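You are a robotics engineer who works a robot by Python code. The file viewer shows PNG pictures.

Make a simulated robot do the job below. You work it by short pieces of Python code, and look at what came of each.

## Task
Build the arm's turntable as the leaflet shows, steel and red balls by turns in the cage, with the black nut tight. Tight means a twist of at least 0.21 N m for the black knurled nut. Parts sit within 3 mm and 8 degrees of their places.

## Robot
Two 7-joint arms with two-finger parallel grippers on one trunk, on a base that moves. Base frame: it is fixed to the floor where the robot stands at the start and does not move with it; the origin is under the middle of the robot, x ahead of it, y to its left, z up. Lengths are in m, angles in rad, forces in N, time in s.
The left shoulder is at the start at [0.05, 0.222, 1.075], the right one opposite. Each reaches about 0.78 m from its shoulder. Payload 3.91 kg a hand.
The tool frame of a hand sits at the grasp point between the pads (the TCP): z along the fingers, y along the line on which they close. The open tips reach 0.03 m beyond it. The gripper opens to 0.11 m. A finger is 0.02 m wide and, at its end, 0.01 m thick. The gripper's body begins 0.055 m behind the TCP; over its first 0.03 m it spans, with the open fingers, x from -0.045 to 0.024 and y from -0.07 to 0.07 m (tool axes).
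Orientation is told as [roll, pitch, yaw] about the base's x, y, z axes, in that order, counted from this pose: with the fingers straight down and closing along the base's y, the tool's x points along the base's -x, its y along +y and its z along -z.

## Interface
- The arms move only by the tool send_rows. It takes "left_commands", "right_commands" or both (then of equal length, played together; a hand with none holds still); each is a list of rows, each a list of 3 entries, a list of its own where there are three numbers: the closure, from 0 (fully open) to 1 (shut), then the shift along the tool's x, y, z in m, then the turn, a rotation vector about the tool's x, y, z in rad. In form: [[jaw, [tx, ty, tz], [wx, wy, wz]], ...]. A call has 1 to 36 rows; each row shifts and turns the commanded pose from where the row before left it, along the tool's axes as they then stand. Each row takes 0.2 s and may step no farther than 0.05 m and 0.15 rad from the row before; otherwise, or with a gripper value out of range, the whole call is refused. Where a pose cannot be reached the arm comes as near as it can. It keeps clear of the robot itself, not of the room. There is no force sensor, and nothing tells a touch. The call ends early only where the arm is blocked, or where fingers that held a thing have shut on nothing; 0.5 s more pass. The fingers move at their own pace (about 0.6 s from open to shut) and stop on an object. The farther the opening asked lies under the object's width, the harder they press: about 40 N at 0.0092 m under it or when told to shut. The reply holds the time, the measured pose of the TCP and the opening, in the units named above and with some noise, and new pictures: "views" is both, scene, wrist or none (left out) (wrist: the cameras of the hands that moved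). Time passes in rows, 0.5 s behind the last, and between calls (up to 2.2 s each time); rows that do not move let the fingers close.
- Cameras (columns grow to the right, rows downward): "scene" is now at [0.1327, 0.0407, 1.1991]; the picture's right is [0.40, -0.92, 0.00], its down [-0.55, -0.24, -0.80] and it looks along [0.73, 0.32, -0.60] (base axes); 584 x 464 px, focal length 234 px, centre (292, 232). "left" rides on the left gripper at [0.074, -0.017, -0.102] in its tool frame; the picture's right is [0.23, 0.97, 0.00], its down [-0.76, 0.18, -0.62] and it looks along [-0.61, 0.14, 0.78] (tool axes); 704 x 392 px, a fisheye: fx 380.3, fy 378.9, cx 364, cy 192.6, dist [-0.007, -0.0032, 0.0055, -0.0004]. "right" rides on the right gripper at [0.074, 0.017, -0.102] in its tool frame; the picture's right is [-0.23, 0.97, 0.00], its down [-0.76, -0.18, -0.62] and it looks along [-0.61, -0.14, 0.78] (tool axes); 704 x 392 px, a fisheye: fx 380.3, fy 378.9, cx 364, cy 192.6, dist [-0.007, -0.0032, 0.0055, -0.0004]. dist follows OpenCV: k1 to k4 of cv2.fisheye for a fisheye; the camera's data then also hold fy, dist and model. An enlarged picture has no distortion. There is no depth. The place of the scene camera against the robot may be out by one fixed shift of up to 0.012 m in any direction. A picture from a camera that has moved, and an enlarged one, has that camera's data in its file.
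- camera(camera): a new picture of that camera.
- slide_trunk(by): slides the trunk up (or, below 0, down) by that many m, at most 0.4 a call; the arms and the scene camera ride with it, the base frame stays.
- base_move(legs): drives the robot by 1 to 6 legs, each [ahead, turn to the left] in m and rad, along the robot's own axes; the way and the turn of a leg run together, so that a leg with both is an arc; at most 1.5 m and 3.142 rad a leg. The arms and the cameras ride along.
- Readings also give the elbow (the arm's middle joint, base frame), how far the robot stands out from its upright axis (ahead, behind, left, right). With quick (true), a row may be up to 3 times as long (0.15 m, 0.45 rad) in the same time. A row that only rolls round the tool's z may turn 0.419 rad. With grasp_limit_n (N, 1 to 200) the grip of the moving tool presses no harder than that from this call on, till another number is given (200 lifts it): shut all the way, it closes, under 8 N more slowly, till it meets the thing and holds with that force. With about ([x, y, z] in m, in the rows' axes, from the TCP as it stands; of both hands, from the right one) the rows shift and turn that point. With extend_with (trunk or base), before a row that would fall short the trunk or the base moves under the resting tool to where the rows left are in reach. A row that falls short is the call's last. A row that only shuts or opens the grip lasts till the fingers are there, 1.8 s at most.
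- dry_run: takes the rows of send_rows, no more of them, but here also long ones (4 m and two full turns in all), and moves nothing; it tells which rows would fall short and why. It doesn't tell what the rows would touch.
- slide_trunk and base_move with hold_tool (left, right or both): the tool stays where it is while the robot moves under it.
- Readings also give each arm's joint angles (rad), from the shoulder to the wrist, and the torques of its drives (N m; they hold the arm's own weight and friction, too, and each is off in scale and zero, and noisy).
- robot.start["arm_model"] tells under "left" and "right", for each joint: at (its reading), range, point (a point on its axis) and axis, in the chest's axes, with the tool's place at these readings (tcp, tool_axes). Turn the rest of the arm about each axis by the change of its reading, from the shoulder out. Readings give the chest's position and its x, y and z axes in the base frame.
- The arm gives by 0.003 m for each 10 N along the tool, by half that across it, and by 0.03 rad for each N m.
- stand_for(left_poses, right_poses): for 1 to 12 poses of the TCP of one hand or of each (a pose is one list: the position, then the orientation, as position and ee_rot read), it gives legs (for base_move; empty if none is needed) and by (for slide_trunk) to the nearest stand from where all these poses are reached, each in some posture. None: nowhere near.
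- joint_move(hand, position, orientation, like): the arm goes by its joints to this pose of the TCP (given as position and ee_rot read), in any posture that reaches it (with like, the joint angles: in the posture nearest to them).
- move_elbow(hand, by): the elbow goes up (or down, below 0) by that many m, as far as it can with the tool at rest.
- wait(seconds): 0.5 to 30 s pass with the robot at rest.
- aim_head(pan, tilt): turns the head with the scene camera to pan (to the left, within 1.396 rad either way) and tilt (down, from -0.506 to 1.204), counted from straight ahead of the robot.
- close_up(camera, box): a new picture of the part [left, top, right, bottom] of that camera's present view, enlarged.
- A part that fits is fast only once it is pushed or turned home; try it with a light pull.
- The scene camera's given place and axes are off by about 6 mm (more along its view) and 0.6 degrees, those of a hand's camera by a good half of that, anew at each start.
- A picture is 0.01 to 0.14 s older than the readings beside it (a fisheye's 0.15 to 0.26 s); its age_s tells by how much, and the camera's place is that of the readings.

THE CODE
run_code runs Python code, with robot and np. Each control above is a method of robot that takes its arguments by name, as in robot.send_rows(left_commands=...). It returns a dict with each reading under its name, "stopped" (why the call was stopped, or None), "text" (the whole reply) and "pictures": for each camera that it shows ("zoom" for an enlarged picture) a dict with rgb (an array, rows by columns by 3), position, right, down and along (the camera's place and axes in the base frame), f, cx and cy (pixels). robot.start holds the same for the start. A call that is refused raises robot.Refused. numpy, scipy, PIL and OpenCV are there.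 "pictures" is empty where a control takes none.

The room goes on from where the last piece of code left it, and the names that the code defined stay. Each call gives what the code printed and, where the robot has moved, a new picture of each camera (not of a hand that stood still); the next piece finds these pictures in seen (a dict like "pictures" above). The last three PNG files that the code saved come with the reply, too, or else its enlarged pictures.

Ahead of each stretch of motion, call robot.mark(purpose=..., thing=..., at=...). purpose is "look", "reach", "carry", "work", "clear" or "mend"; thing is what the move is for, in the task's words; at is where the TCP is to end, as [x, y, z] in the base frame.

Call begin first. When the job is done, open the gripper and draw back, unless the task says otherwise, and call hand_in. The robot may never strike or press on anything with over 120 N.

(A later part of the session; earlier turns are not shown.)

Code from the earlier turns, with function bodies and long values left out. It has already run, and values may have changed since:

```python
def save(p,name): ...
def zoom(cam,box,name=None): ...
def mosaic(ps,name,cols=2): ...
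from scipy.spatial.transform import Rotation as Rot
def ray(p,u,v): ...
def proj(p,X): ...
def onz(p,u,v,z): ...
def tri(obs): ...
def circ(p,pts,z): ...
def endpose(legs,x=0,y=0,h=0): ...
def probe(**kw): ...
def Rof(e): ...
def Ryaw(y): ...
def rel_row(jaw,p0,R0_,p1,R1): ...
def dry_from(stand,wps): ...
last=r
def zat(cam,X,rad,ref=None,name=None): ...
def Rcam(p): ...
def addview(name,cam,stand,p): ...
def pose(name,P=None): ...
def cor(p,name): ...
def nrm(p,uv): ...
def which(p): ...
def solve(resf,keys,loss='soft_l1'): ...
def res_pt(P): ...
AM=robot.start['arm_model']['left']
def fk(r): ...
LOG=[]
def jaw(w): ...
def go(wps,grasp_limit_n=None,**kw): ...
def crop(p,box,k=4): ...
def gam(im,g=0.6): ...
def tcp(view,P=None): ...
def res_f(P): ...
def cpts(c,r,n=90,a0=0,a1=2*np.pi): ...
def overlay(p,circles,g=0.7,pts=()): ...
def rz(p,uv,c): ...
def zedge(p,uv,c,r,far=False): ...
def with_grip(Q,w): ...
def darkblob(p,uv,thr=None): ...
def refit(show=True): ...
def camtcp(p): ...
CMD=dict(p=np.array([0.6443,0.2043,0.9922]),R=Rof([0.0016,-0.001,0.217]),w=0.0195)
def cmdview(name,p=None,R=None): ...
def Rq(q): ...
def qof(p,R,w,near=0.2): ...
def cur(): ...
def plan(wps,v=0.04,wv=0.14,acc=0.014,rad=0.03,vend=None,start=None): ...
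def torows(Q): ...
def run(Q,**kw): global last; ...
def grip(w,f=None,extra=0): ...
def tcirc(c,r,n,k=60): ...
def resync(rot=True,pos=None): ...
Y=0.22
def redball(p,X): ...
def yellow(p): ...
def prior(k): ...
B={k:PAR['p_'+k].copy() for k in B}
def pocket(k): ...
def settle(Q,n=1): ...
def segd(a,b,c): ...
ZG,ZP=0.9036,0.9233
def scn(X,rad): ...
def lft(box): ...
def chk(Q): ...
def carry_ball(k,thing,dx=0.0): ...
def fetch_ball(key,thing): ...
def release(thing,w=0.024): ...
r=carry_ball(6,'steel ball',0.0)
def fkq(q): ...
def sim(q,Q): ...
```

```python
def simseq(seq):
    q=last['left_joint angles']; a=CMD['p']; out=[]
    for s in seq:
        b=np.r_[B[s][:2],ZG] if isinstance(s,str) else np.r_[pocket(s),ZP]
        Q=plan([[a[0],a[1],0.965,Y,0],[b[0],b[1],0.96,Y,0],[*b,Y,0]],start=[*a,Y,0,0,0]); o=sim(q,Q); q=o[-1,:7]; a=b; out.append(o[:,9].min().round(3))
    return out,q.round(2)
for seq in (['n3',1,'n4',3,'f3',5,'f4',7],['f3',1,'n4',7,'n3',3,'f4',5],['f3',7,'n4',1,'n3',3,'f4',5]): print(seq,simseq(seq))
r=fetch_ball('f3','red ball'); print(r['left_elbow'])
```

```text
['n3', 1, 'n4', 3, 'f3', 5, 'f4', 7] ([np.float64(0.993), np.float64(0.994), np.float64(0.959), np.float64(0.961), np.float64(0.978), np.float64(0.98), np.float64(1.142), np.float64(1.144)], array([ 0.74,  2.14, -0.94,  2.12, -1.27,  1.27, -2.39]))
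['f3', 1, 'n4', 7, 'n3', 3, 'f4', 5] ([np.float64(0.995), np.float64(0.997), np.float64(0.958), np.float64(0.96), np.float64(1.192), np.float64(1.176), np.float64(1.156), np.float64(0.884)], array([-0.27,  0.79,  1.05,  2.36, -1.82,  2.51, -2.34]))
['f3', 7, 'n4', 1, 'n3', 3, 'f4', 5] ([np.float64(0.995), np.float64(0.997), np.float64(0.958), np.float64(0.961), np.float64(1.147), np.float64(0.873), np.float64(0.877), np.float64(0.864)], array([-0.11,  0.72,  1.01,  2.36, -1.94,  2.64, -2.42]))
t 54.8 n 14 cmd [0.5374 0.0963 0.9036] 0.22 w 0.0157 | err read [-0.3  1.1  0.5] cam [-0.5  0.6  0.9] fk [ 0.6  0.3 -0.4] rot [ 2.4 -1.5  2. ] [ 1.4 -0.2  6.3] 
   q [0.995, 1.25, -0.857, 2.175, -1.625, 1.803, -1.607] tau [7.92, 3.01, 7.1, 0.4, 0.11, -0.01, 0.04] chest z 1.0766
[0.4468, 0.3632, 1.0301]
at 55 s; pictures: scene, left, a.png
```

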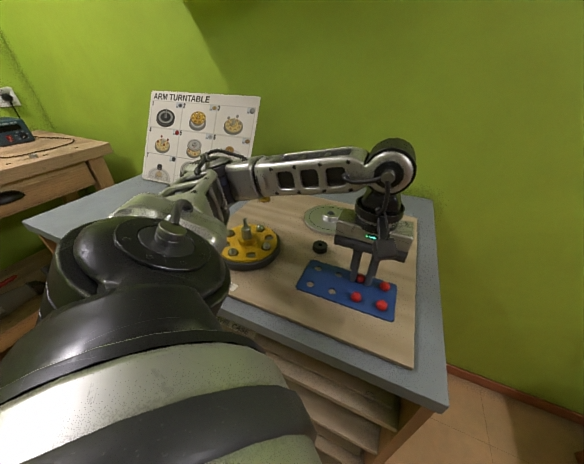

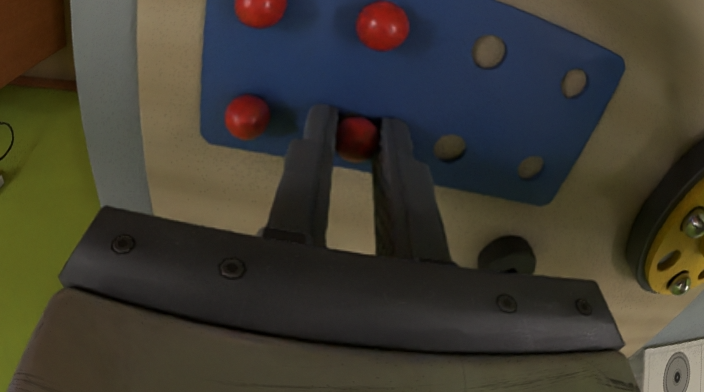

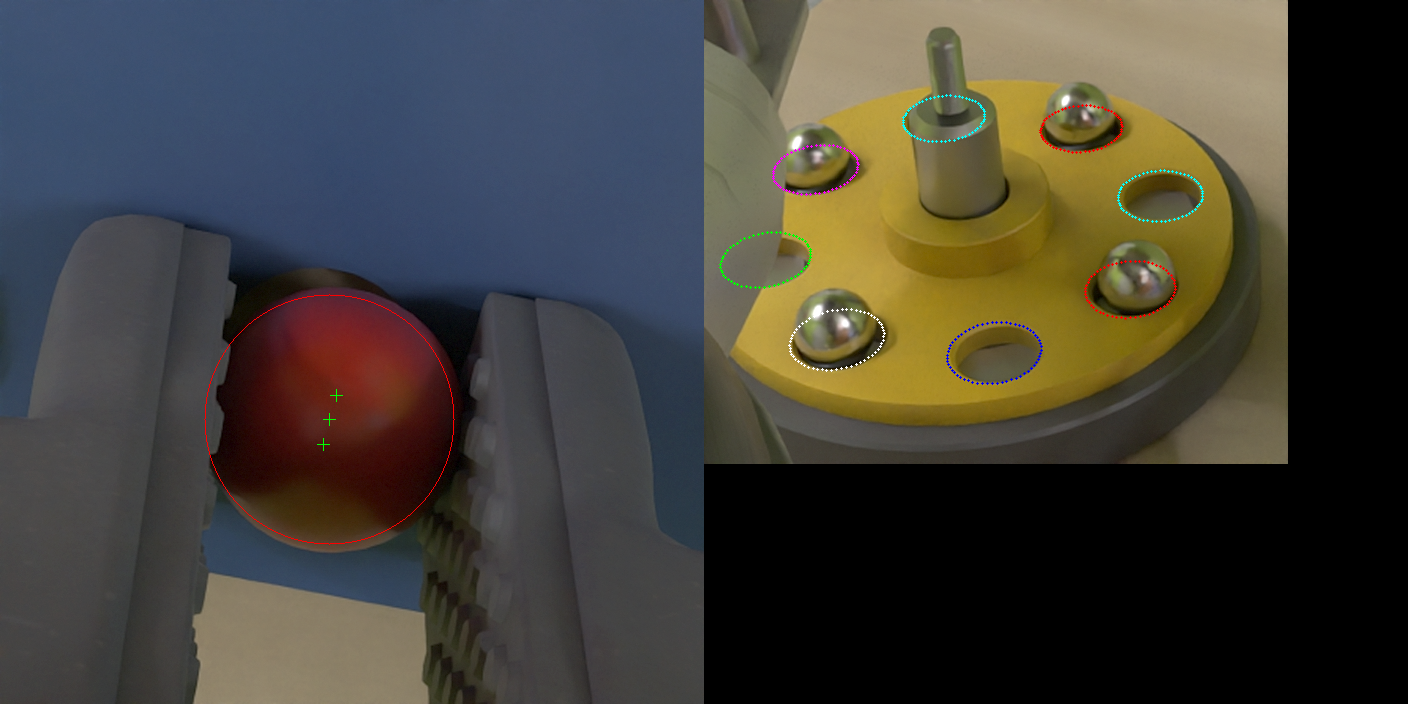

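```python
def raise_elbow(q,by):
    q=np.array(q,float); P0,R0_,J,pt=fkq(q); z1=pt[3][2]+by; w=qof(P0,R0_,0)
    for _ in range(400):
        P,R,J,pt=fkq(q)
        if pt[3][2]>=z1: break
        nv=np.linalg.svd(J)[2][-1]; s=np.sign(fkq(q+1e-3*nv)[3][3][2]-pt[3][2]); q=sim(q+0.03*s*nv,[w])[-1,:7]
    return q
def simseq(seq,q,a):
    for s in seq:
        b=np.r_[B[s][:2],ZG] if isinstance(s,str) else np.r_[pocket(s),ZP]
        Q=plan([[a[0],a[1],0.965,Y,0],[b[0],b[1],0.96,Y,0],[*b,Y,0]],start=[*a,Y,0,0,0]); o=sim(q,Q); q=o[-1,:7]; a=b; print('  ',s,o[:,9].min().round(3),q.round(2))
    return q
a=np.r_[CMD['p'][:2],0.95]; q0=sim(last['left_joint angles'],plan([[*a,Y,0]]))[-1,:7]
for by in (0.12,0.16,0.2):
    q=raise_elbow(q0,by); print(by,q.round(2),fkq(q)[3][3]); simseq([1,'n4',3,'n3',5,'f4',7],q,a)
```

```text
0.12 [ 2.46  1.21 -2.35  2.15 -1.3   1.49 -1.66] [0.4328 0.3647 1.1589]
   1 0.944 [ 2.57  2.17 -1.94  2.01 -1.88  2.22 -2.63]
   n4 0.947 [ 2.34  1.   -2.4   2.25 -1.34  1.23 -1.43]
   3 0.904 [ 2.61  2.36 -1.81  2.23 -1.87  2.41 -2.64]
   n3 0.907 [ 2.5   1.17 -2.54  2.33 -1.39  1.3  -1.49]
   5 0.903 [ 2.73  2.3  -2.03  2.36 -1.75  2.4  -2.3 ]
   f4 0.907 [ 2.42  0.95 -2.54  2.1  -1.27  1.16 -1.61]
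   7 0.932 [ 2.81  2.15 -2.21  2.12 -1.85  2.27 -2.38]
0.16 [ 2.68  1.1  -2.64  2.15 -1.21  1.34 -1.7 ] [0.4225 0.3546 1.1984]
   1 0.918 [ 2.77  2.23 -2.02  2.01 -2.    2.34 -2.69]
   n4 0.922 [ 2.53  0.85 -2.65  2.25 -1.23  1.04 -1.49]
   3 0.886 [ 2.75  2.39 -1.86  2.23 -1.97  2.51 -2.7 ]
   n3 0.889 [ 3.62  2.4  -3.28  2.33 -1.89  2.38 -1.57]
   5 0.864 [ 3.03  2.42 -2.14  2.36 -1.94  2.64 -2.42]
   f4 0.867 [ 3.79  2.46 -3.42  2.1  -2.02  2.34 -1.69]
   7 0.895 [ 3.06  2.27 -2.3   2.12 -2.03  2.46 -2.48]
0.2 [ 2.8   0.95 -2.83  2.15 -1.11  1.2  -1.77] [0.4107 0.3367 1.2374]
   1 1.18 [ 3.93  0.9  -4.24  2.01 -1.22  1.23 -2.65]
   n4 1.185 [ 2.56  0.8  -2.69  2.25 -1.2   0.99 -1.51]
   3 1.158 [ 4.15  0.72 -4.39  2.23 -1.28  1.26 -2.63]
   n3 1.14 [ 2.67  1.03 -2.77  2.33 -1.31  1.13 -1.53]
   5 0.896 [ 4.01  3.   -2.07  2.36 -1.36  3.84 -1.54]
   f4 0.899 [ 3.95  3.66 -2.57  2.1  -1.15  3.98 -0.4 ]
   7 0.904 [ 4.04  2.98 -2.12  2.12 -1.17  3.87 -1.23]
at 55 s; pictures: none, as the robot has not moved
```

```python
for by in (0.0,0.03,0.06,0.09):
    print(by); q=simseq([1],last['left_joint angles'],CMD['p']); a=np.r_[pocket(1),0.96]
    q=sim(q,plan([[*a,Y,0]],start=[*pocket(1),ZP,Y,0,0,0]))[-1,:7]; q=raise_elbow(q,by); print(q.round(2),fkq(q)[3][3]); simseq(['n4',3,'n3',5,'f4',7],q,a)
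```

```text
0.0
   1 1.03 [ 1.1   2.16 -1.22  2.01 -1.36  1.43 -2.59]
[ 1.1   2.17 -1.1   1.98 -1.3   1.54 -2.6 ] [0.2291 0.4438 1.1538]
   n4 1.001 [ 1.    1.05 -0.85  2.25 -1.66  1.91 -1.38]
   3 1.003 [ 1.18  2.38 -1.3   2.23 -1.35  1.39 -2.6 ]
   n3 1.011 [ 0.85  1.21 -0.7   2.33 -1.62  1.86 -1.46]
   5 1.013 [ 1.04  2.28 -1.14  2.36 -1.32  1.34 -2.33]
   f4 0.981 [ 0.9   1.   -0.69  2.1  -1.74  1.98 -1.56]
   7 0.983 [ 0.83  2.11 -0.98  2.12 -1.3   1.33 -2.37]
0.03
   1 1.03 [ 1.1   2.16 -1.22  2.01 -1.36  1.43 -2.59]
[ 0.93  2.23 -1.04  1.98 -1.23  1.42 -2.64] [0.2288 0.4335 1.1853]
   n4 0.963 [ 0.82  0.94 -0.63  2.25 -1.73  2.05 -1.4 ]
   3 0.966 [ 1.02  2.42 -1.25  2.23 -1.28  1.27 -2.63]
   n3 1.163 [-0.41  2.23  0.26  2.33 -1.24  1.01 -1.57]
   5 1.197 [ 0.85  2.34 -1.06  2.36 -1.26  1.2  -2.38]
   f4 1.172 [-0.63  2.3   0.45  2.1  -1.18  1.05 -1.66]
   7 1.135 [ 0.74  2.14 -0.94  2.12 -1.27  1.27 -2.39]
0.06
   1 1.03 [ 1.1   2.16 -1.22  2.01 -1.36  1.43 -2.59]
[ 0.77  2.29 -1.    1.98 -1.14  1.31 -2.68] [0.2317 0.419  1.217 ]
   n4 1.203 [-0.56  2.37  0.42  2.25 -1.17  0.96 -1.52]
   3 1.18 [ 0.97  2.43 -1.24  2.23 -1.26  1.24 -2.64]
   n3 1.165 [-0.46  2.13  0.36  2.33 -1.3   1.12 -1.54]
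   5 1.12 [ 1.06  2.27 -1.15  2.36 -1.33  1.36 -2.33]
   f4 0.987 [ 0.92  1.01 -0.73  2.1  -1.73  1.96 -1.55]
   7 0.989 [ 0.87  2.1  -1.    2.12 -1.32  1.35 -2.37]
0.09
   1 1.03 [ 1.1   2.16 -1.22  2.01 -1.36  1.43 -2.59]
[ 0.61  2.36 -0.97  1.98 -1.03  1.19 -2.75] [0.2382 0.4004 1.2473]
   n4 1.249 [-0.47  2.57  0.25  2.25 -0.99  0.77 -1.65]
   3 1.238 [ 0.79  2.48 -1.21  2.23 -1.17  1.1  -2.7 ]
   n3 1.24 [-0.36  2.39  0.15  2.33 -1.13  0.86 -1.65]
   5 1.241 [ 0.71  2.4  -1.02  2.36 -1.2   1.09 -2.42]
   f4 1.241 [-0.56  2.42  0.32  2.1  -1.07  0.92 -1.73]
   7 1.221 [ 0.59  2.21 -0.88  2.12 -1.19  1.16 -2.43]
at 55 s; pictures: none, as the robot has not moved
```

```python
r=carry_ball(1,'red ball',0.0); print(r['left_elbow'])
```

```text
t 58.5 n 18 cmd [0.5084 0.3709 0.9233] 0.22 w 0.0156 | err read [-0.2  0.   0.5] cam [ 0.1 -1.4  0.4] fk [-0.3 -0.1 -0. ] rot [ 2.4 -1.5  2. ] [-1.  -2.1  3. ] 
   q [1.211, 2.143, -1.265, 2.009, -1.4, 1.489, -2.574] tau [-0.93, 3.16, 6.25, -1.31, 0.19, -0.2, -0.02] chest z 1.0765
[0.2316, 0.4486, 1.1331]
at 59 s; pictures: scene, left, a.png
```

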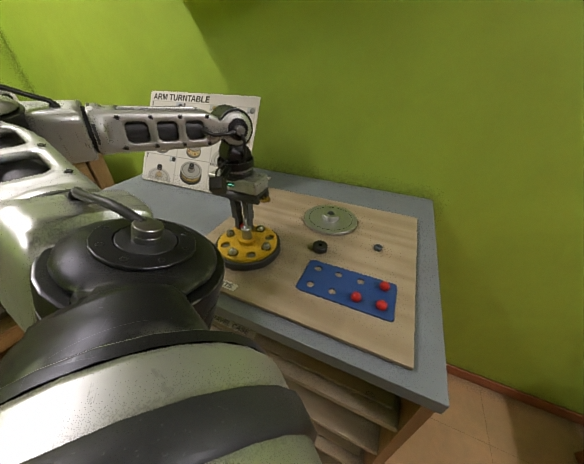

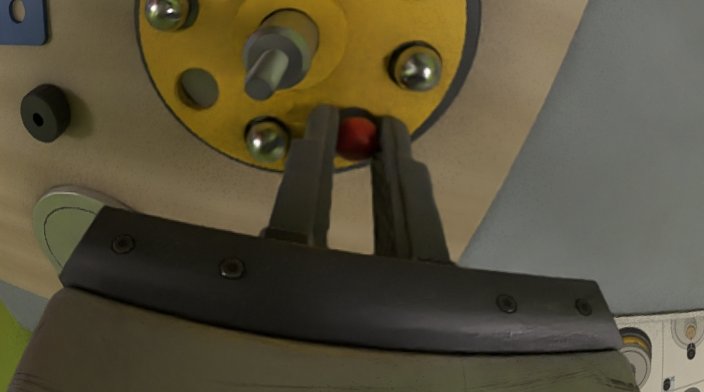

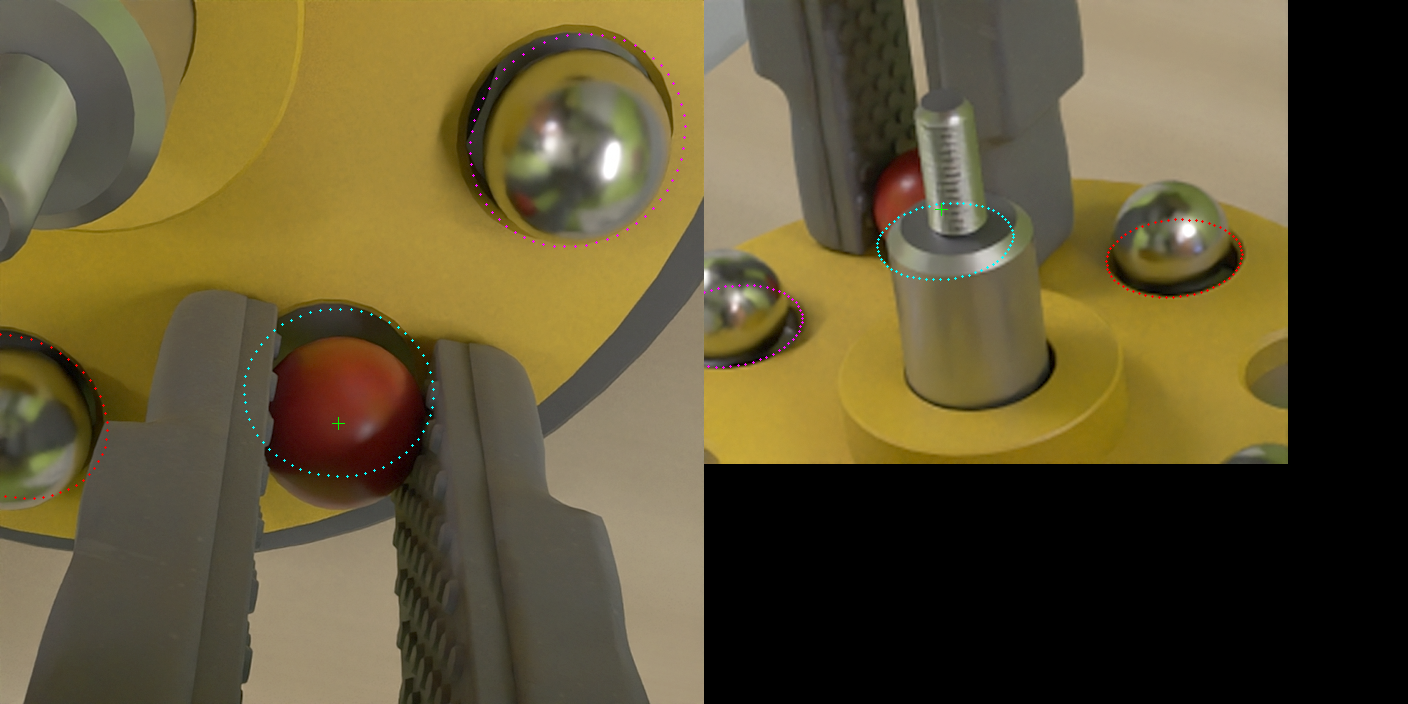

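```python
release('red ball')
a=CMD['p']; robot.mark(purpose='clear',thing='red ball',at=[a[0],a[1],0.99])
r=run(plan([[a[0],a[1],0.99,Y,0.024]])); print(r['left_elbow'])
r=robot.move_elbow(hand='left',by=1.245-r['left_elbow'][2]); last=r; print(r['text'])
simseq(['n4',3,'n3',5,'f4',7],last['left_joint angles'],CMD['p'])
```

```text
t 59.1 n 1 cmd [0.5084 0.3709 0.9233] 0.22 w 0.0236 | err read [-0.4  0.2  0.5] cam [ 0.  -1.2  0.4] fk [-0.4 -0.4 -0. ] rot [ 0.4 -2.   2. ] [-2.  -2.1  2.8] 
   q [1.211, 2.143, -1.265, 2.009, -1.398, 1.489, -2.576] tau [-0.85, 2.77, 6.82, -1.04, 0.24, -0.04, 0.05] chest z 1.0765
t 60.6 n 5 cmd [0.5084 0.3709 0.99  ] 0.22 w 0.0237 | err read [ 0.3  0.2 -0.9] cam [-0.7 -0.5 -0.6] fk [ 0.   0.3 -0.2] rot [ 0.4 -2.   2. ] [-1.  -2.8  5.7] 
   q [1.196, 2.138, -1.033, 1.951, -1.306, 1.693, -2.578] tau [-0.76, 3.22, 7.92, -2.35, 0.11, 0.11, 0.01] chest z 1.0764
[0.2342, 0.4456, 1.1402]
t: 62.0
left_position: [0.5089, 0.3711, 0.9891]
left_ee_rot: [0.002, -0.002, 0.222]
left_grip_width: 0.0237
left_joint angles: [0.668, 2.37, -0.908, 1.951, -1.025, 1.312, -2.74]
left_joint torques: [0.36, 6.88, 6.24, -3.68, -0.01, -0.01, 0.05]
left_elbow: [0.2296, 0.4075, 1.2432]
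right_position: [0.4472, -0.2109, 1.1899]
right_ee_rot: [0.001, -0.002, -0.456]
right_grip_width: 0.1099
right_joint angles: [2.176, 0.152, -1.398, 1.182, 2.07, -2.005, 1.197]
right_joint torques: [13.15, 2.66, 4.33, -2.59, -0.12, 0.05, -0.02]
right_elbow: [0.2445, -0.3698, 1.2469]
trunk travel left (down, up): [-0.318, 0.164]
robot x, y, heading: [0.0937, -0.0223, -0.453]
stands out: [0.447, 0.293, 0.594, 0.314]
chest position: [0.0938, -0.0217, 1.0768]
chest axes: [[0.8983, -0.4394, 0.0001], [0.4394, 0.8983, -0.0001], [-0.0001, 0.0001, 1.0]]
head pan, tilt: [1.1, 0.618]
   n4 1.24 [-0.5   2.49  0.31  2.25 -1.06  0.84 -1.6 ]
   3 1.226 [ 0.85  2.46 -1.22  2.23 -1.21  1.14 -2.68]
   n3 1.227 [-0.38  2.3   0.21  2.33 -1.2   0.95 -1.6 ]
   5 1.222 [ 0.79  2.36 -1.04  2.36 -1.23  1.15 -2.39]
   f4 1.205 [-0.6   2.34  0.4   2.1  -1.14  1.   -1.68]
   7 1.179 [ 0.68  2.16 -0.91  2.12 -1.24  1.23 -2.4 ]
at 62 s; pictures: scene, left
```

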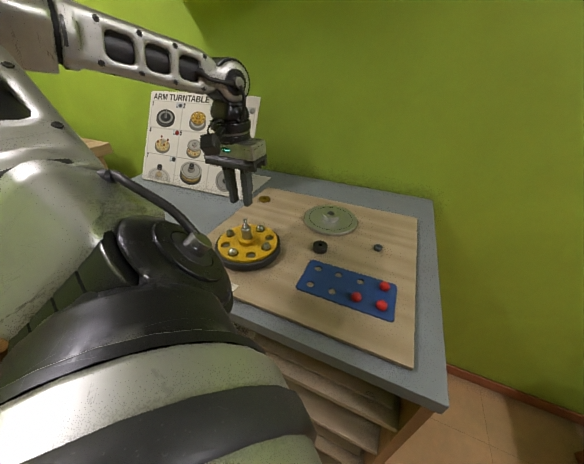

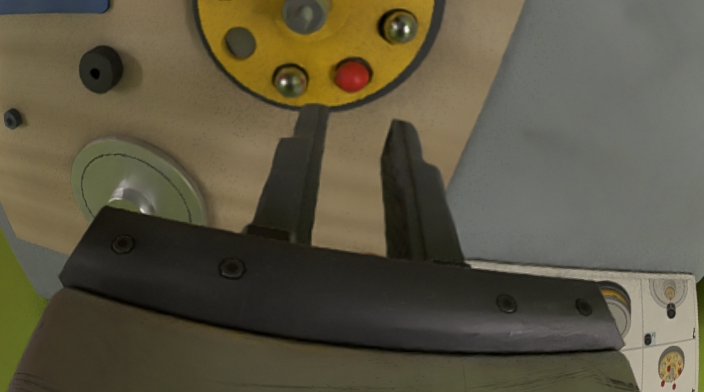

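```python
def chk(Q):
    t=robot.dry_run(left_commands=torows(Q))['text']; assert 'every row is in reach' in t,t
    o=sim(last['left_joint angles'],Q); assert o[:,9].min()>1.07,o[:,9].min()
    return Q
CMD['p']=CMD['p']+[0.0002,0,-0.0004]
r=fetch_ball('n4','red ball'); print(r['left_elbow'])
```

```text
t 65.7 n 17 cmd [0.5027 0.0457 0.9036] 0.22 w 0.0158 | err read [-0.8  0.  -0.6] cam [-0.1 -0.7  0.4] fk [-0.2 -0.8 -0.5] rot [ 2.4 -1.5  2. ] [-1.1 -1.4  4. ] 
   q [-0.588, 2.332, 0.461, 2.251, -1.206, 1.002, -1.494] tau [7.82, 3.58, 5.55, -2.83, 0.11, 0.02, 0.01] chest z 1.0761
[0.4477, 0.2869, 1.2436]
at 66 s; pictures: scene, left, a.png
```

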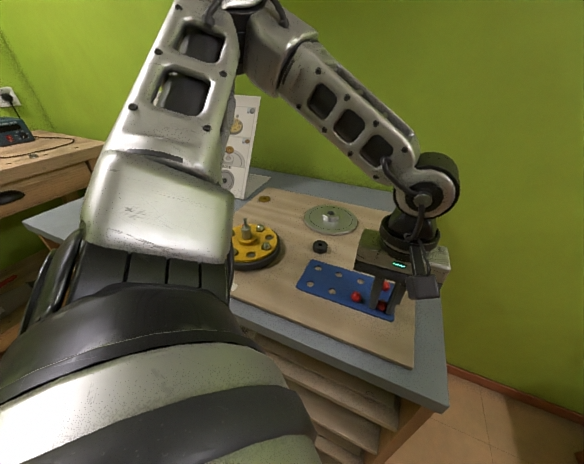

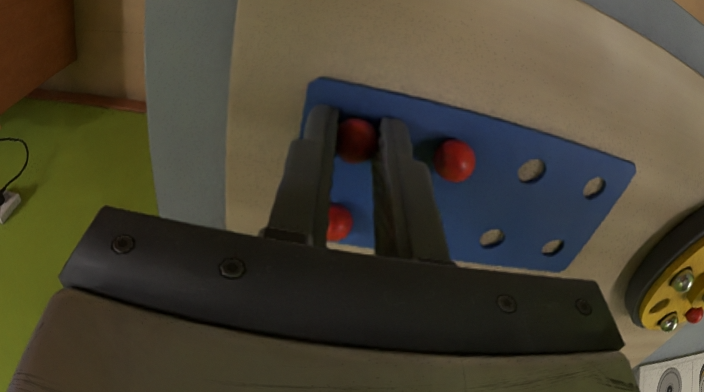

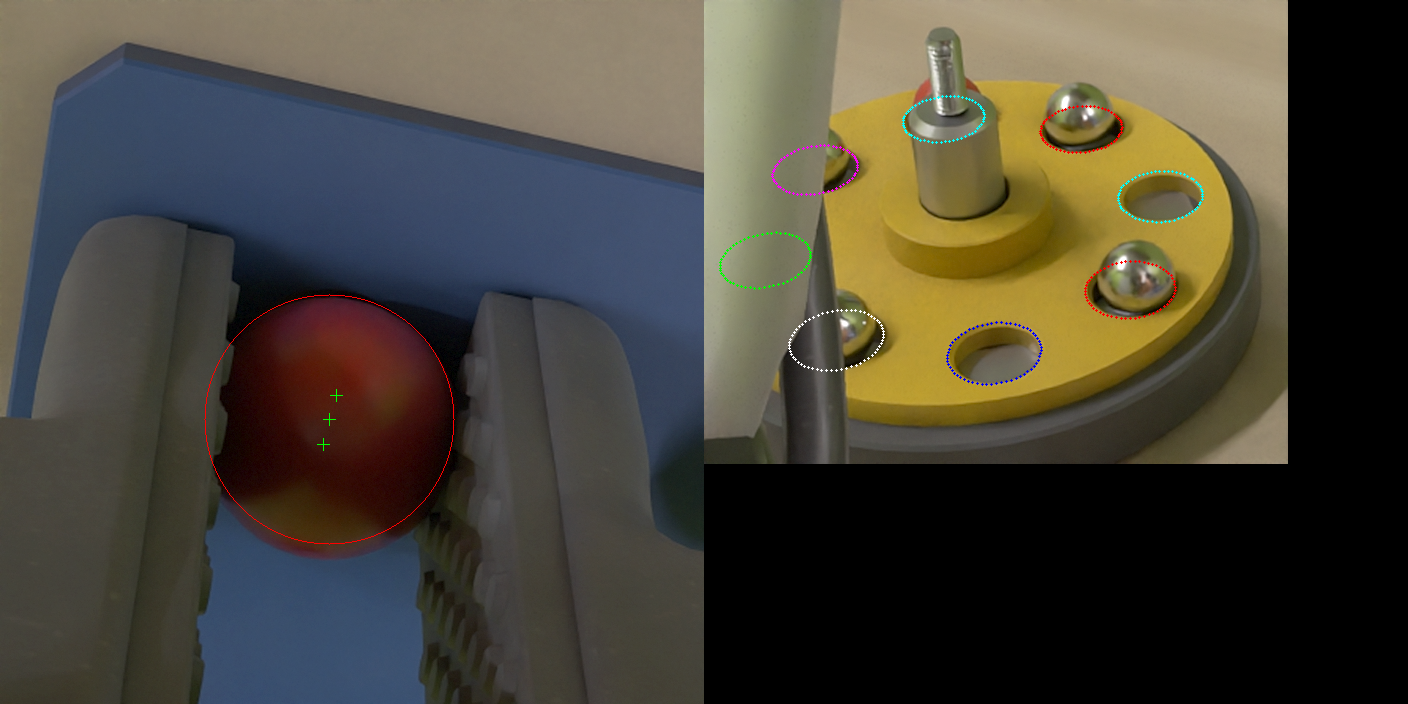

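```python
r=carry_ball(3,'red ball',-0.0005); print(r['left_elbow'])
```

```text
t 69.9 n 19 cmd [0.4421 0.3618 0.9233] 0.22 w 0.0157 | err read [-0.3 -0.4  0.4] cam [ 0.7  0.8 -0.1] fk [-0.1  0.5  0. ] rot [-0.5 -2.2 -0. ] [-0.3 -4.  -0.4] 
   q [1.234, 2.372, -1.311, 2.234, -1.37, 1.436, -2.588] tau [-2.97, 2.34, 6.24, -1.49, 0.23, -0.02, -0.01] chest z 1.0758
[0.167, 0.4367, 1.1504]
at 70 s; pictures: scene, left, a.png
```

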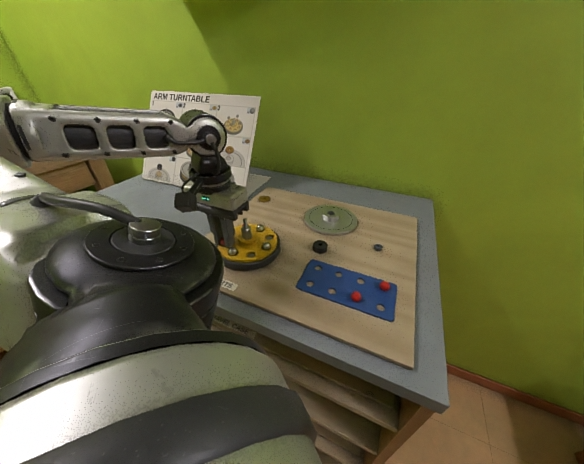

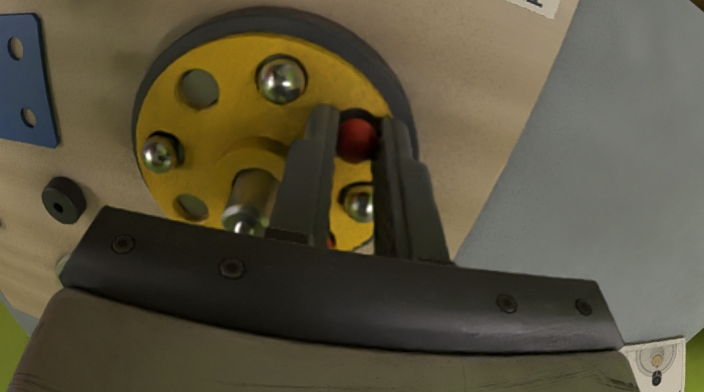

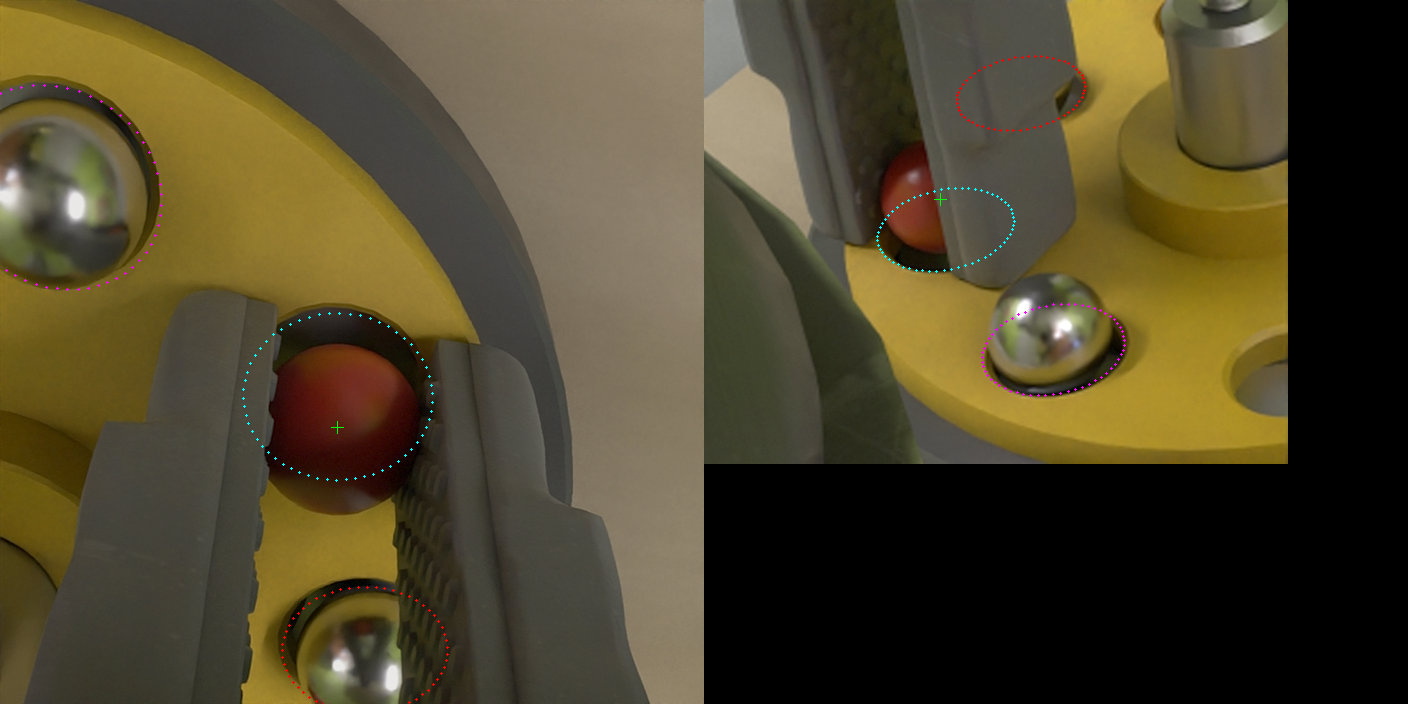

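```python
release('red ball')
a=CMD['p']
for key in ('n3','f4'):
  b=B[key]
  for via in ([0.47,0.22,0.97],[0.47,0.22,1.05],[0.55,0.26,0.995],[0.6,0.26,0.995],[0.455,0.17,0.965],[0.55,0.2,1.06]):
    Q=plan([[a[0],a[1],0.995,Y,0],[*via,Y,0],[b[0],b[1],0.96,Y,0],[b[0],b[1],ZG,Y,0]]); o=sim(last['left_joint angles'],Q); print(key,via,o[:,9].min().round(3),o[-1].round(2))
```

```text
t 70.5 n 1 cmd [0.4421 0.3618 0.9233] 0.22 w 0.0234 | err read [-0.4 -0.5  0.4] cam [ 0.6  0.8 -0.2] fk [-0.   0.5  0. ] rot [-0.5 -2.2 -0. ] [-0.8 -3.5 -0.2] 
   q [1.234, 2.372, -1.311, 2.234, -1.37, 1.436, -2.588] tau [-3.05, 2.54, 5.98, -1.35, 0.13, -0.01, 0.02] chest z 1.0758
n3 [0.47, 0.22, 0.97] 1.012 [ 0.88  1.21 -0.72  2.33 -1.61  1.86 -1.45  0.45  0.36  1.01]
n3 [0.47, 0.22, 1.05] 1.146 [-0.46  2.15  0.35  2.33 -1.29  1.11 -1.54  0.43  0.34  1.22]
n3 [0.55, 0.26, 0.995] 1.013 [ 0.88  1.21 -0.73  2.33 -1.61  1.86 -1.45  0.45  0.36  1.01]
n3 [0.6, 0.26, 0.995] 1.014 [ 0.88  1.21 -0.73  2.33 -1.61  1.85 -1.45  0.45  0.36  1.01]
n3 [0.455, 0.17, 0.965] 1.009 [ 0.85  1.2  -0.69  2.33 -1.62  1.87 -1.45  0.45  0.36  1.01]
n3 [0.55, 0.2, 1.06] 0.969 [ 0.66  1.07 -0.45  2.33 -1.68  2.03 -1.47  0.44  0.34  0.97]
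f4 [0.47, 0.22, 0.97] 0.993 [ 0.97  1.03 -0.78  2.09 -1.71  1.94 -1.55  0.47  0.32  0.99]
f4 [0.47, 0.22, 1.05] 1.142 [-0.63  2.3   0.45  2.09 -1.17  1.05 -1.66  0.45  0.29  1.23]
f4 [0.55, 0.26, 0.995] 0.992 [ 0.96  1.03 -0.77  2.09 -1.72  1.94 -1.55  0.47  0.32  0.99]
f4 [0.6, 0.26, 0.995] 0.992 [ 0.96  1.03 -0.77  2.09 -1.72  1.94 -1.55  0.47  0.32  0.99]
f4 [0.455, 0.17, 0.965] 0.99 [ 0.95  1.02 -0.76  2.09 -1.72  1.95 -1.55  0.47  0.31  0.99]
f4 [0.55, 0.2, 1.06] 0.938 [ 0.75  0.85 -0.46  2.09 -1.86  2.16 -1.6   0.47  0.29  0.94]
at 71 s; pictures: scene, left
```

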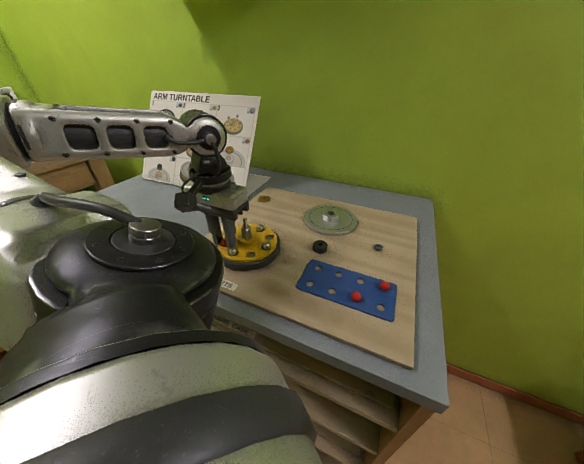

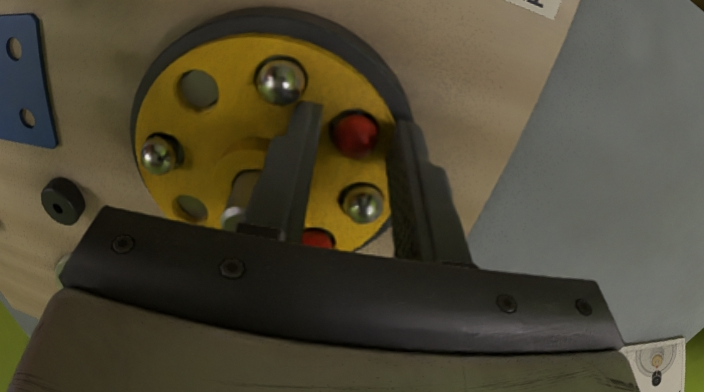

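```python
def elbow_up(z=1.26):
    global last
    a=CMD['p']; robot.mark(purpose='clear',thing='red ball',at=[a[0],a[1],0.99])
    r=run(plan([[a[0],a[1],0.99,Y,0.024]]))
    r=robot.move_elbow(hand='left',by=z-r['left_elbow'][2]); last=r; print(r['stopped'],r['left_elbow'],r['left_joint angles'],r['left_position']-CMD['p'],r['left_ee_rot'])
elbow_up()
r=fetch_ball('n3','red ball'); print(r['left_elbow'])
```

```text
t 71.9 n 5 cmd [0.4421 0.3618 0.99  ] 0.22 w 0.0234 | err read [-1.3  0.8 -1. ] cam [-0.4  0.1  0.2] fk [-1.9  1.4 -0.8] rot [-0.5 -2.2 -2. ] [-1.1 -4.9 -1.5] 
   q [1.208, 2.393, -1.066, 2.176, -1.215, 1.618, -2.608] tau [-2.98, 3.07, 6.78, -2.41, 0.08, -0.01, 0.07] chest z 1.0757
None [0.162, 0.3909, 1.2435] [0.836, 2.56, -1.025, 2.176, -1.026, 1.307, -2.758] [-0.0005 -0.0004 -0.0009] [0.001, 0.0, 0.218]
t 76.7 n 16 cmd [0.4936 0.0866 0.9036] 0.22 w 0.0159 | err read [ 0.4 -1.5  0.4] cam [ 0.5 -1.  -0.6] fk [ 0.4 -1.  -0.4] rot [-1.  -0.2 -0. ] [ 0.2 -4.   0.6] 
   q [-0.422, 2.208, 0.291, 2.332, -1.258, 1.042, -1.562] tau [6.47, 5.0, 5.4, -2.69, 0.09, -0.01, 0.01] chest z 1.0758
[0.4202, 0.3278, 1.2333]
at 77 s; pictures: scene, left, a.png
```

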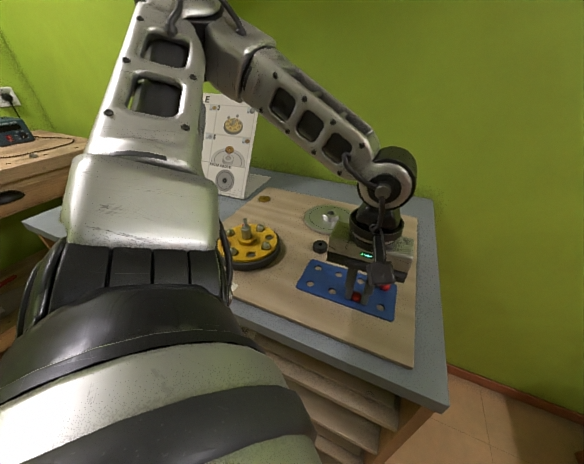

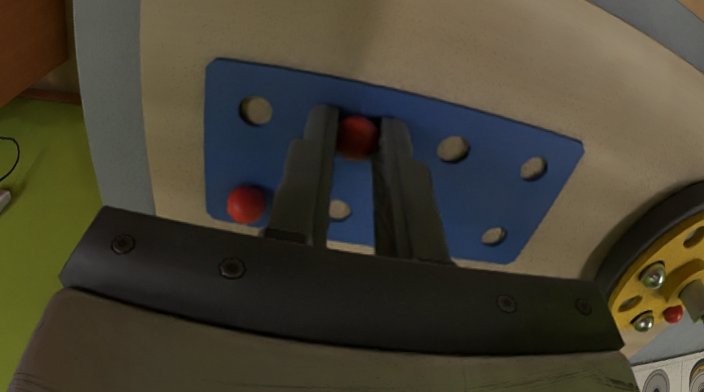

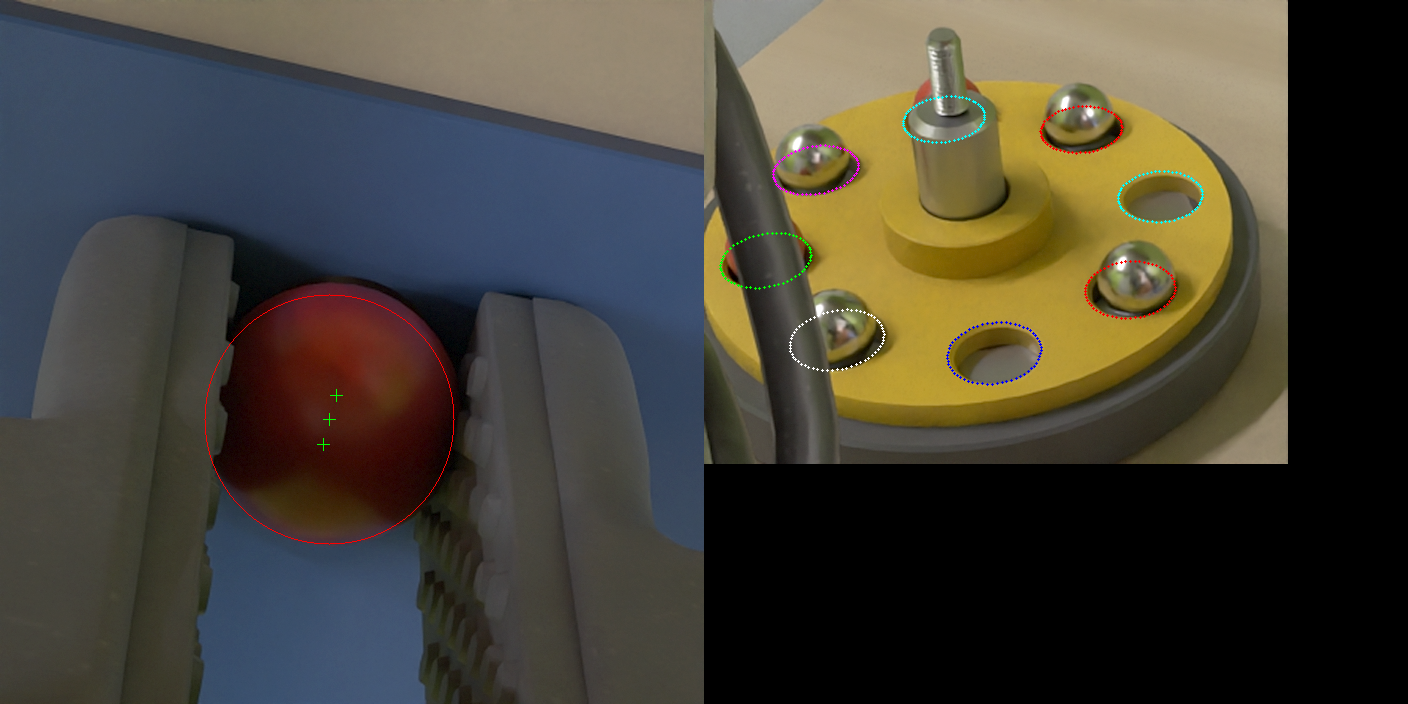

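```python
CMD['p']=CMD['p']+[0.0004,-0.0005,0]
r=carry_ball(7,'red ball',0.0004); print(r['left_elbow']); simseq(['f4',5],last['left_joint angles'],CMD['p'])
```

```text
t 79.7 n 15 cmd [0.5178 0.3051 0.9233] 0.22 w 0.0158 | err read [-0.3  1.6  0.1] cam [-1.7 -0.   0.8] fk [-1.5 -0.2 -0.1] rot [ 1.   0.2 -2. ] [-0.2 -1.1 -2.7] 
   q [0.705, 2.161, -0.923, 2.128, -1.251, 1.244, -2.402] tau [0.7, 6.23, 6.29, -1.9, 0.21, -0.15, 0.06] chest z 1.0757
[0.2684, 0.4265, 1.1992]
   f4 1.161 [-0.64  2.28  0.47  2.1  -1.19  1.06 -1.65]
   5 1.114 [ 0.93  2.31 -1.09  2.36 -1.29  1.27 -2.36]
at 80 s; pictures: scene, left, a.png
```

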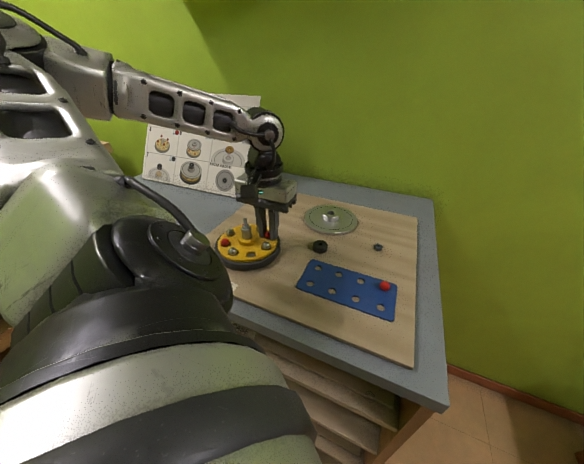

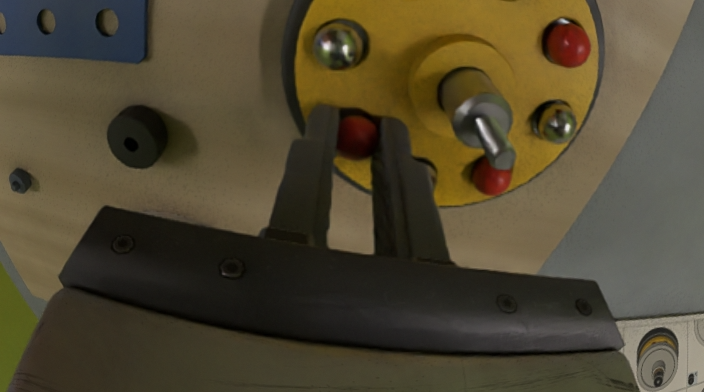

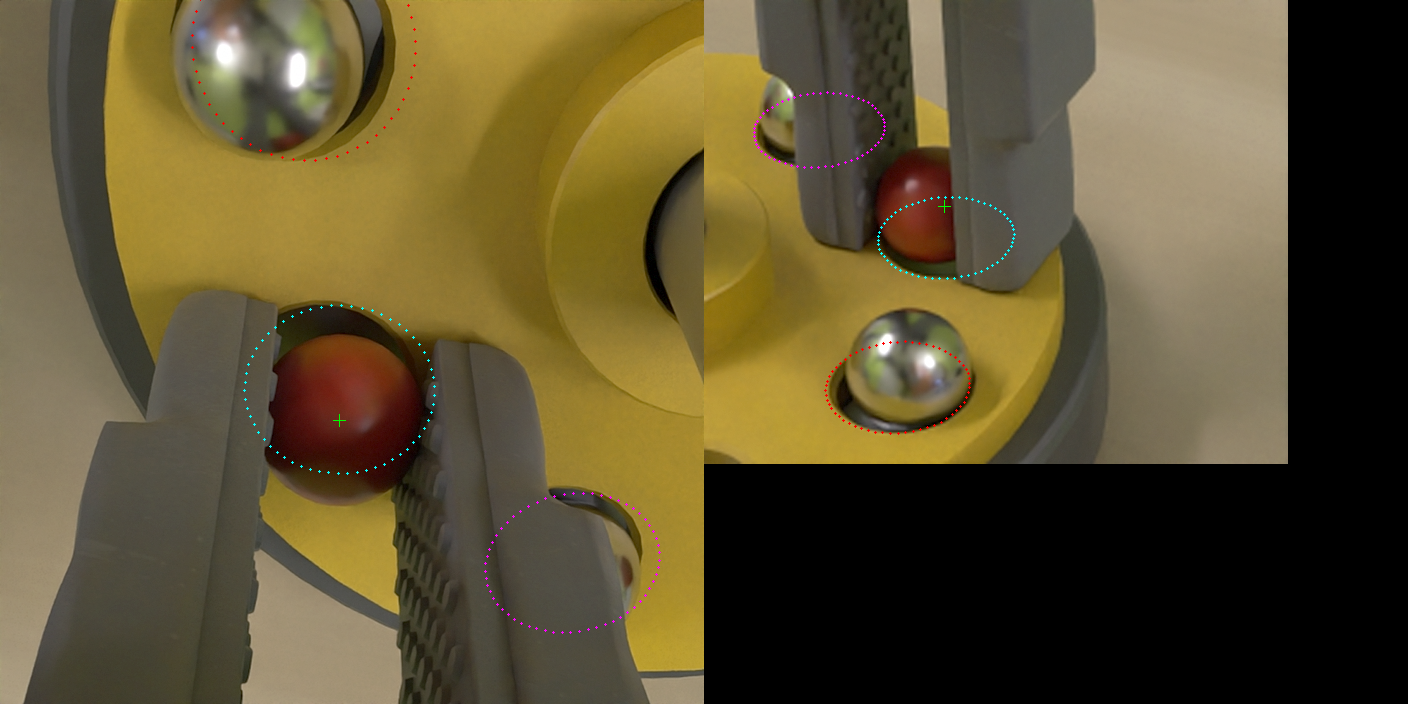

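```python
CMD['p']=CMD['p']+[-0.0004,0.0012,0]
h=pocket(7)+[0.0004,-0.0003]
r=run(with_grip(plan([[*h,ZP,Y,0]],v=0.01,acc=0.005),0.024))
def move_elbow_sim(q,by):
    q=np.array(q,float); P0,R0_,J,pt=fkq(q); z1=pt[3][2]+by; w=qof(P0,R0_,0); sg=np.sign(by)
    for _ in range(400):
        P,R,J,pt=fkq(q)
        if sg*(pt[3][2]-z1)>=0: break
        nv=np.linalg.svd(J)[2][-1]; s=sg*np.sign(fkq(q+1e-3*nv)[3][3][2]-pt[3][2]); q=sim(q+0.02*s*nv,[w])[-1,:7]
    return q
a=CMD['p'];b=B['f4']
for zt in (0.965,1.0):
  for by in (0,-0.01,-0.02,-0.03,-0.04):
    Q=plan([[a[0],a[1],zt,Y,0.024],[*(a[:2]*0.5+b[:2]*0.5),zt,Y,0.03],[b[0],b[1],0.955,Y,0.03],[b[0],b[1],ZG,Y,0.03]],v=0.01)
    o=sim(move_elbow_sim(last['left_joint angles'],by),Q); print(zt,by,o[:,9].min().round(3),np.abs(o[:,1]-1.5708).min().round(2),o[-1].round(2))
```

```text
t 80.6 n 3 cmd [0.5178 0.3047 0.9233] 0.22 w 0.0233 | err read [-1.6 -0.9  1.3] cam [-0.8 -0.4  0.5] fk [-0.7 -1.9  0.2] rot [-1.  -0.2 -2. ] [-0.7 -0.9 -0. ] 
   q [0.703, 2.157, -0.916, 2.129, -1.25, 1.246, -2.396] tau [0.8, 6.26, 6.7, -2.98, 0.0, -0.01, 0.03] chest z 1.0756
0.965 0 1.158 0.28 [-0.62  2.3   0.44  2.1  -1.17  1.04 -1.66  0.45  0.29  1.23]
0.965 -0.01 0.958 0.04 [ 0.81  0.93 -0.56  2.1  -1.8   2.08 -1.58  0.47  0.3   0.96]
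0.965 -0.02 0.97 0.02 [ 0.85  0.96 -0.63  2.1  -1.77  2.03 -1.57  0.47  0.31  0.97]
0.965 -0.03 0.981 0.01 [ 0.9   1.   -0.69  2.1  -1.74  1.98 -1.56  0.47  0.31  0.98]
0.965 -0.04 0.991 0.01 [ 0.95  1.03 -0.76  2.1  -1.72  1.94 -1.55  0.47  0.32  0.99]
1.0 0 1.2 0.46 [-0.58  2.37  0.37  2.1  -1.11  0.97 -1.7   0.45  0.28  1.25]
1.0 -0.01 1.171 0.33 [-0.61  2.33  0.42  2.1  -1.15  1.02 -1.67  0.45  0.29  1.24]
1.0 -0.02 1.129 0.17 [-0.63  2.29  0.46  2.1  -1.18  1.05 -1.66  0.45  0.29  1.23]
1.0 -0.03 0.965 0.04 [ 0.83  0.95 -0.6   2.1  -1.78  2.05 -1.57  0.47  0.3   0.97]
1.0 -0.04 0.978 0.02 [ 0.89  0.99 -0.67  2.1  -1.75  2.   -1.56  0.47  0.31  0.98]
at 81 s; pictures: scene, left
```

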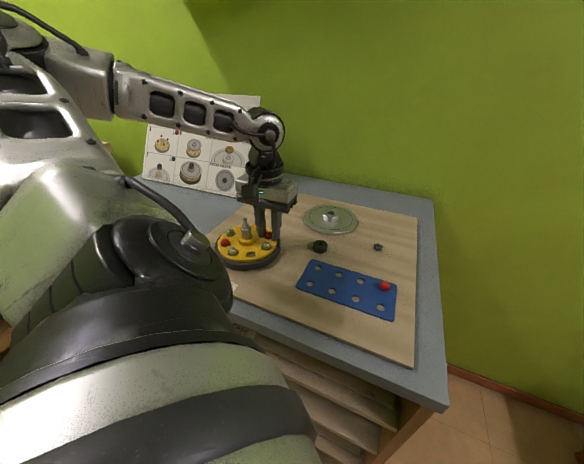

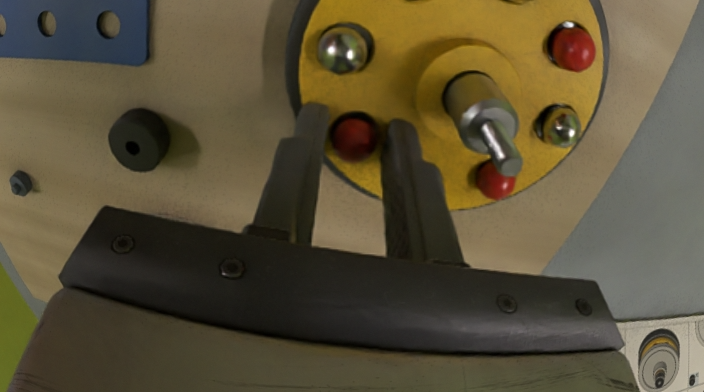

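```python
CMD['p']=CMD['p']+[-0.0003,-0.0005,0]
elbow_up()
r=fetch_ball('f4','red ball'); print(r['left_elbow'])
```

```text
t 82.0 n 5 cmd [0.5175 0.3042 0.99  ] 0.22 w 0.0233 | err read [-1.5 -0.   1. ] cam [-1.2 -0.2  0.8] fk [-0.5 -0.8  0.3] rot [-1.  -0.2 -0. ] [-0.7 -3.4 -0.6] 
   q [0.731, 2.21, -0.738, 2.07, -1.121, 1.436, -2.435] tau [0.73, 6.56, 7.02, -3.84, 0.11, 0.06, 0.0] chest z 1.0757
None [0.2503, 0.3939, 1.2588] [0.527, 2.358, -0.712, 2.07, -0.984, 1.255, -2.538] [-0.0013  0.0001  0.0006] [0.001, 0.0, 0.22]
t 86.3 n 15 cmd [0.5465 0.0553 0.9036] 0.22 w 0.0156 | err read [-1.7  0.1 -0.7] cam [-0.5 -0.8  0.9] fk [ 0.5 -0.4  1. ] rot [-1.  -0.2 -2. ] [-1.3 -2.1 -0.4] 
   q [-0.627, 2.311, 0.442, 2.098, -1.173, 1.033, -1.66] tau [9.29, 4.24, 6.02, -2.78, 0.09, 0.0, 0.02] chest z 1.0784
[0.4538, 0.2872, 1.232]
at 86 s; pictures: scene, left, a.png
```

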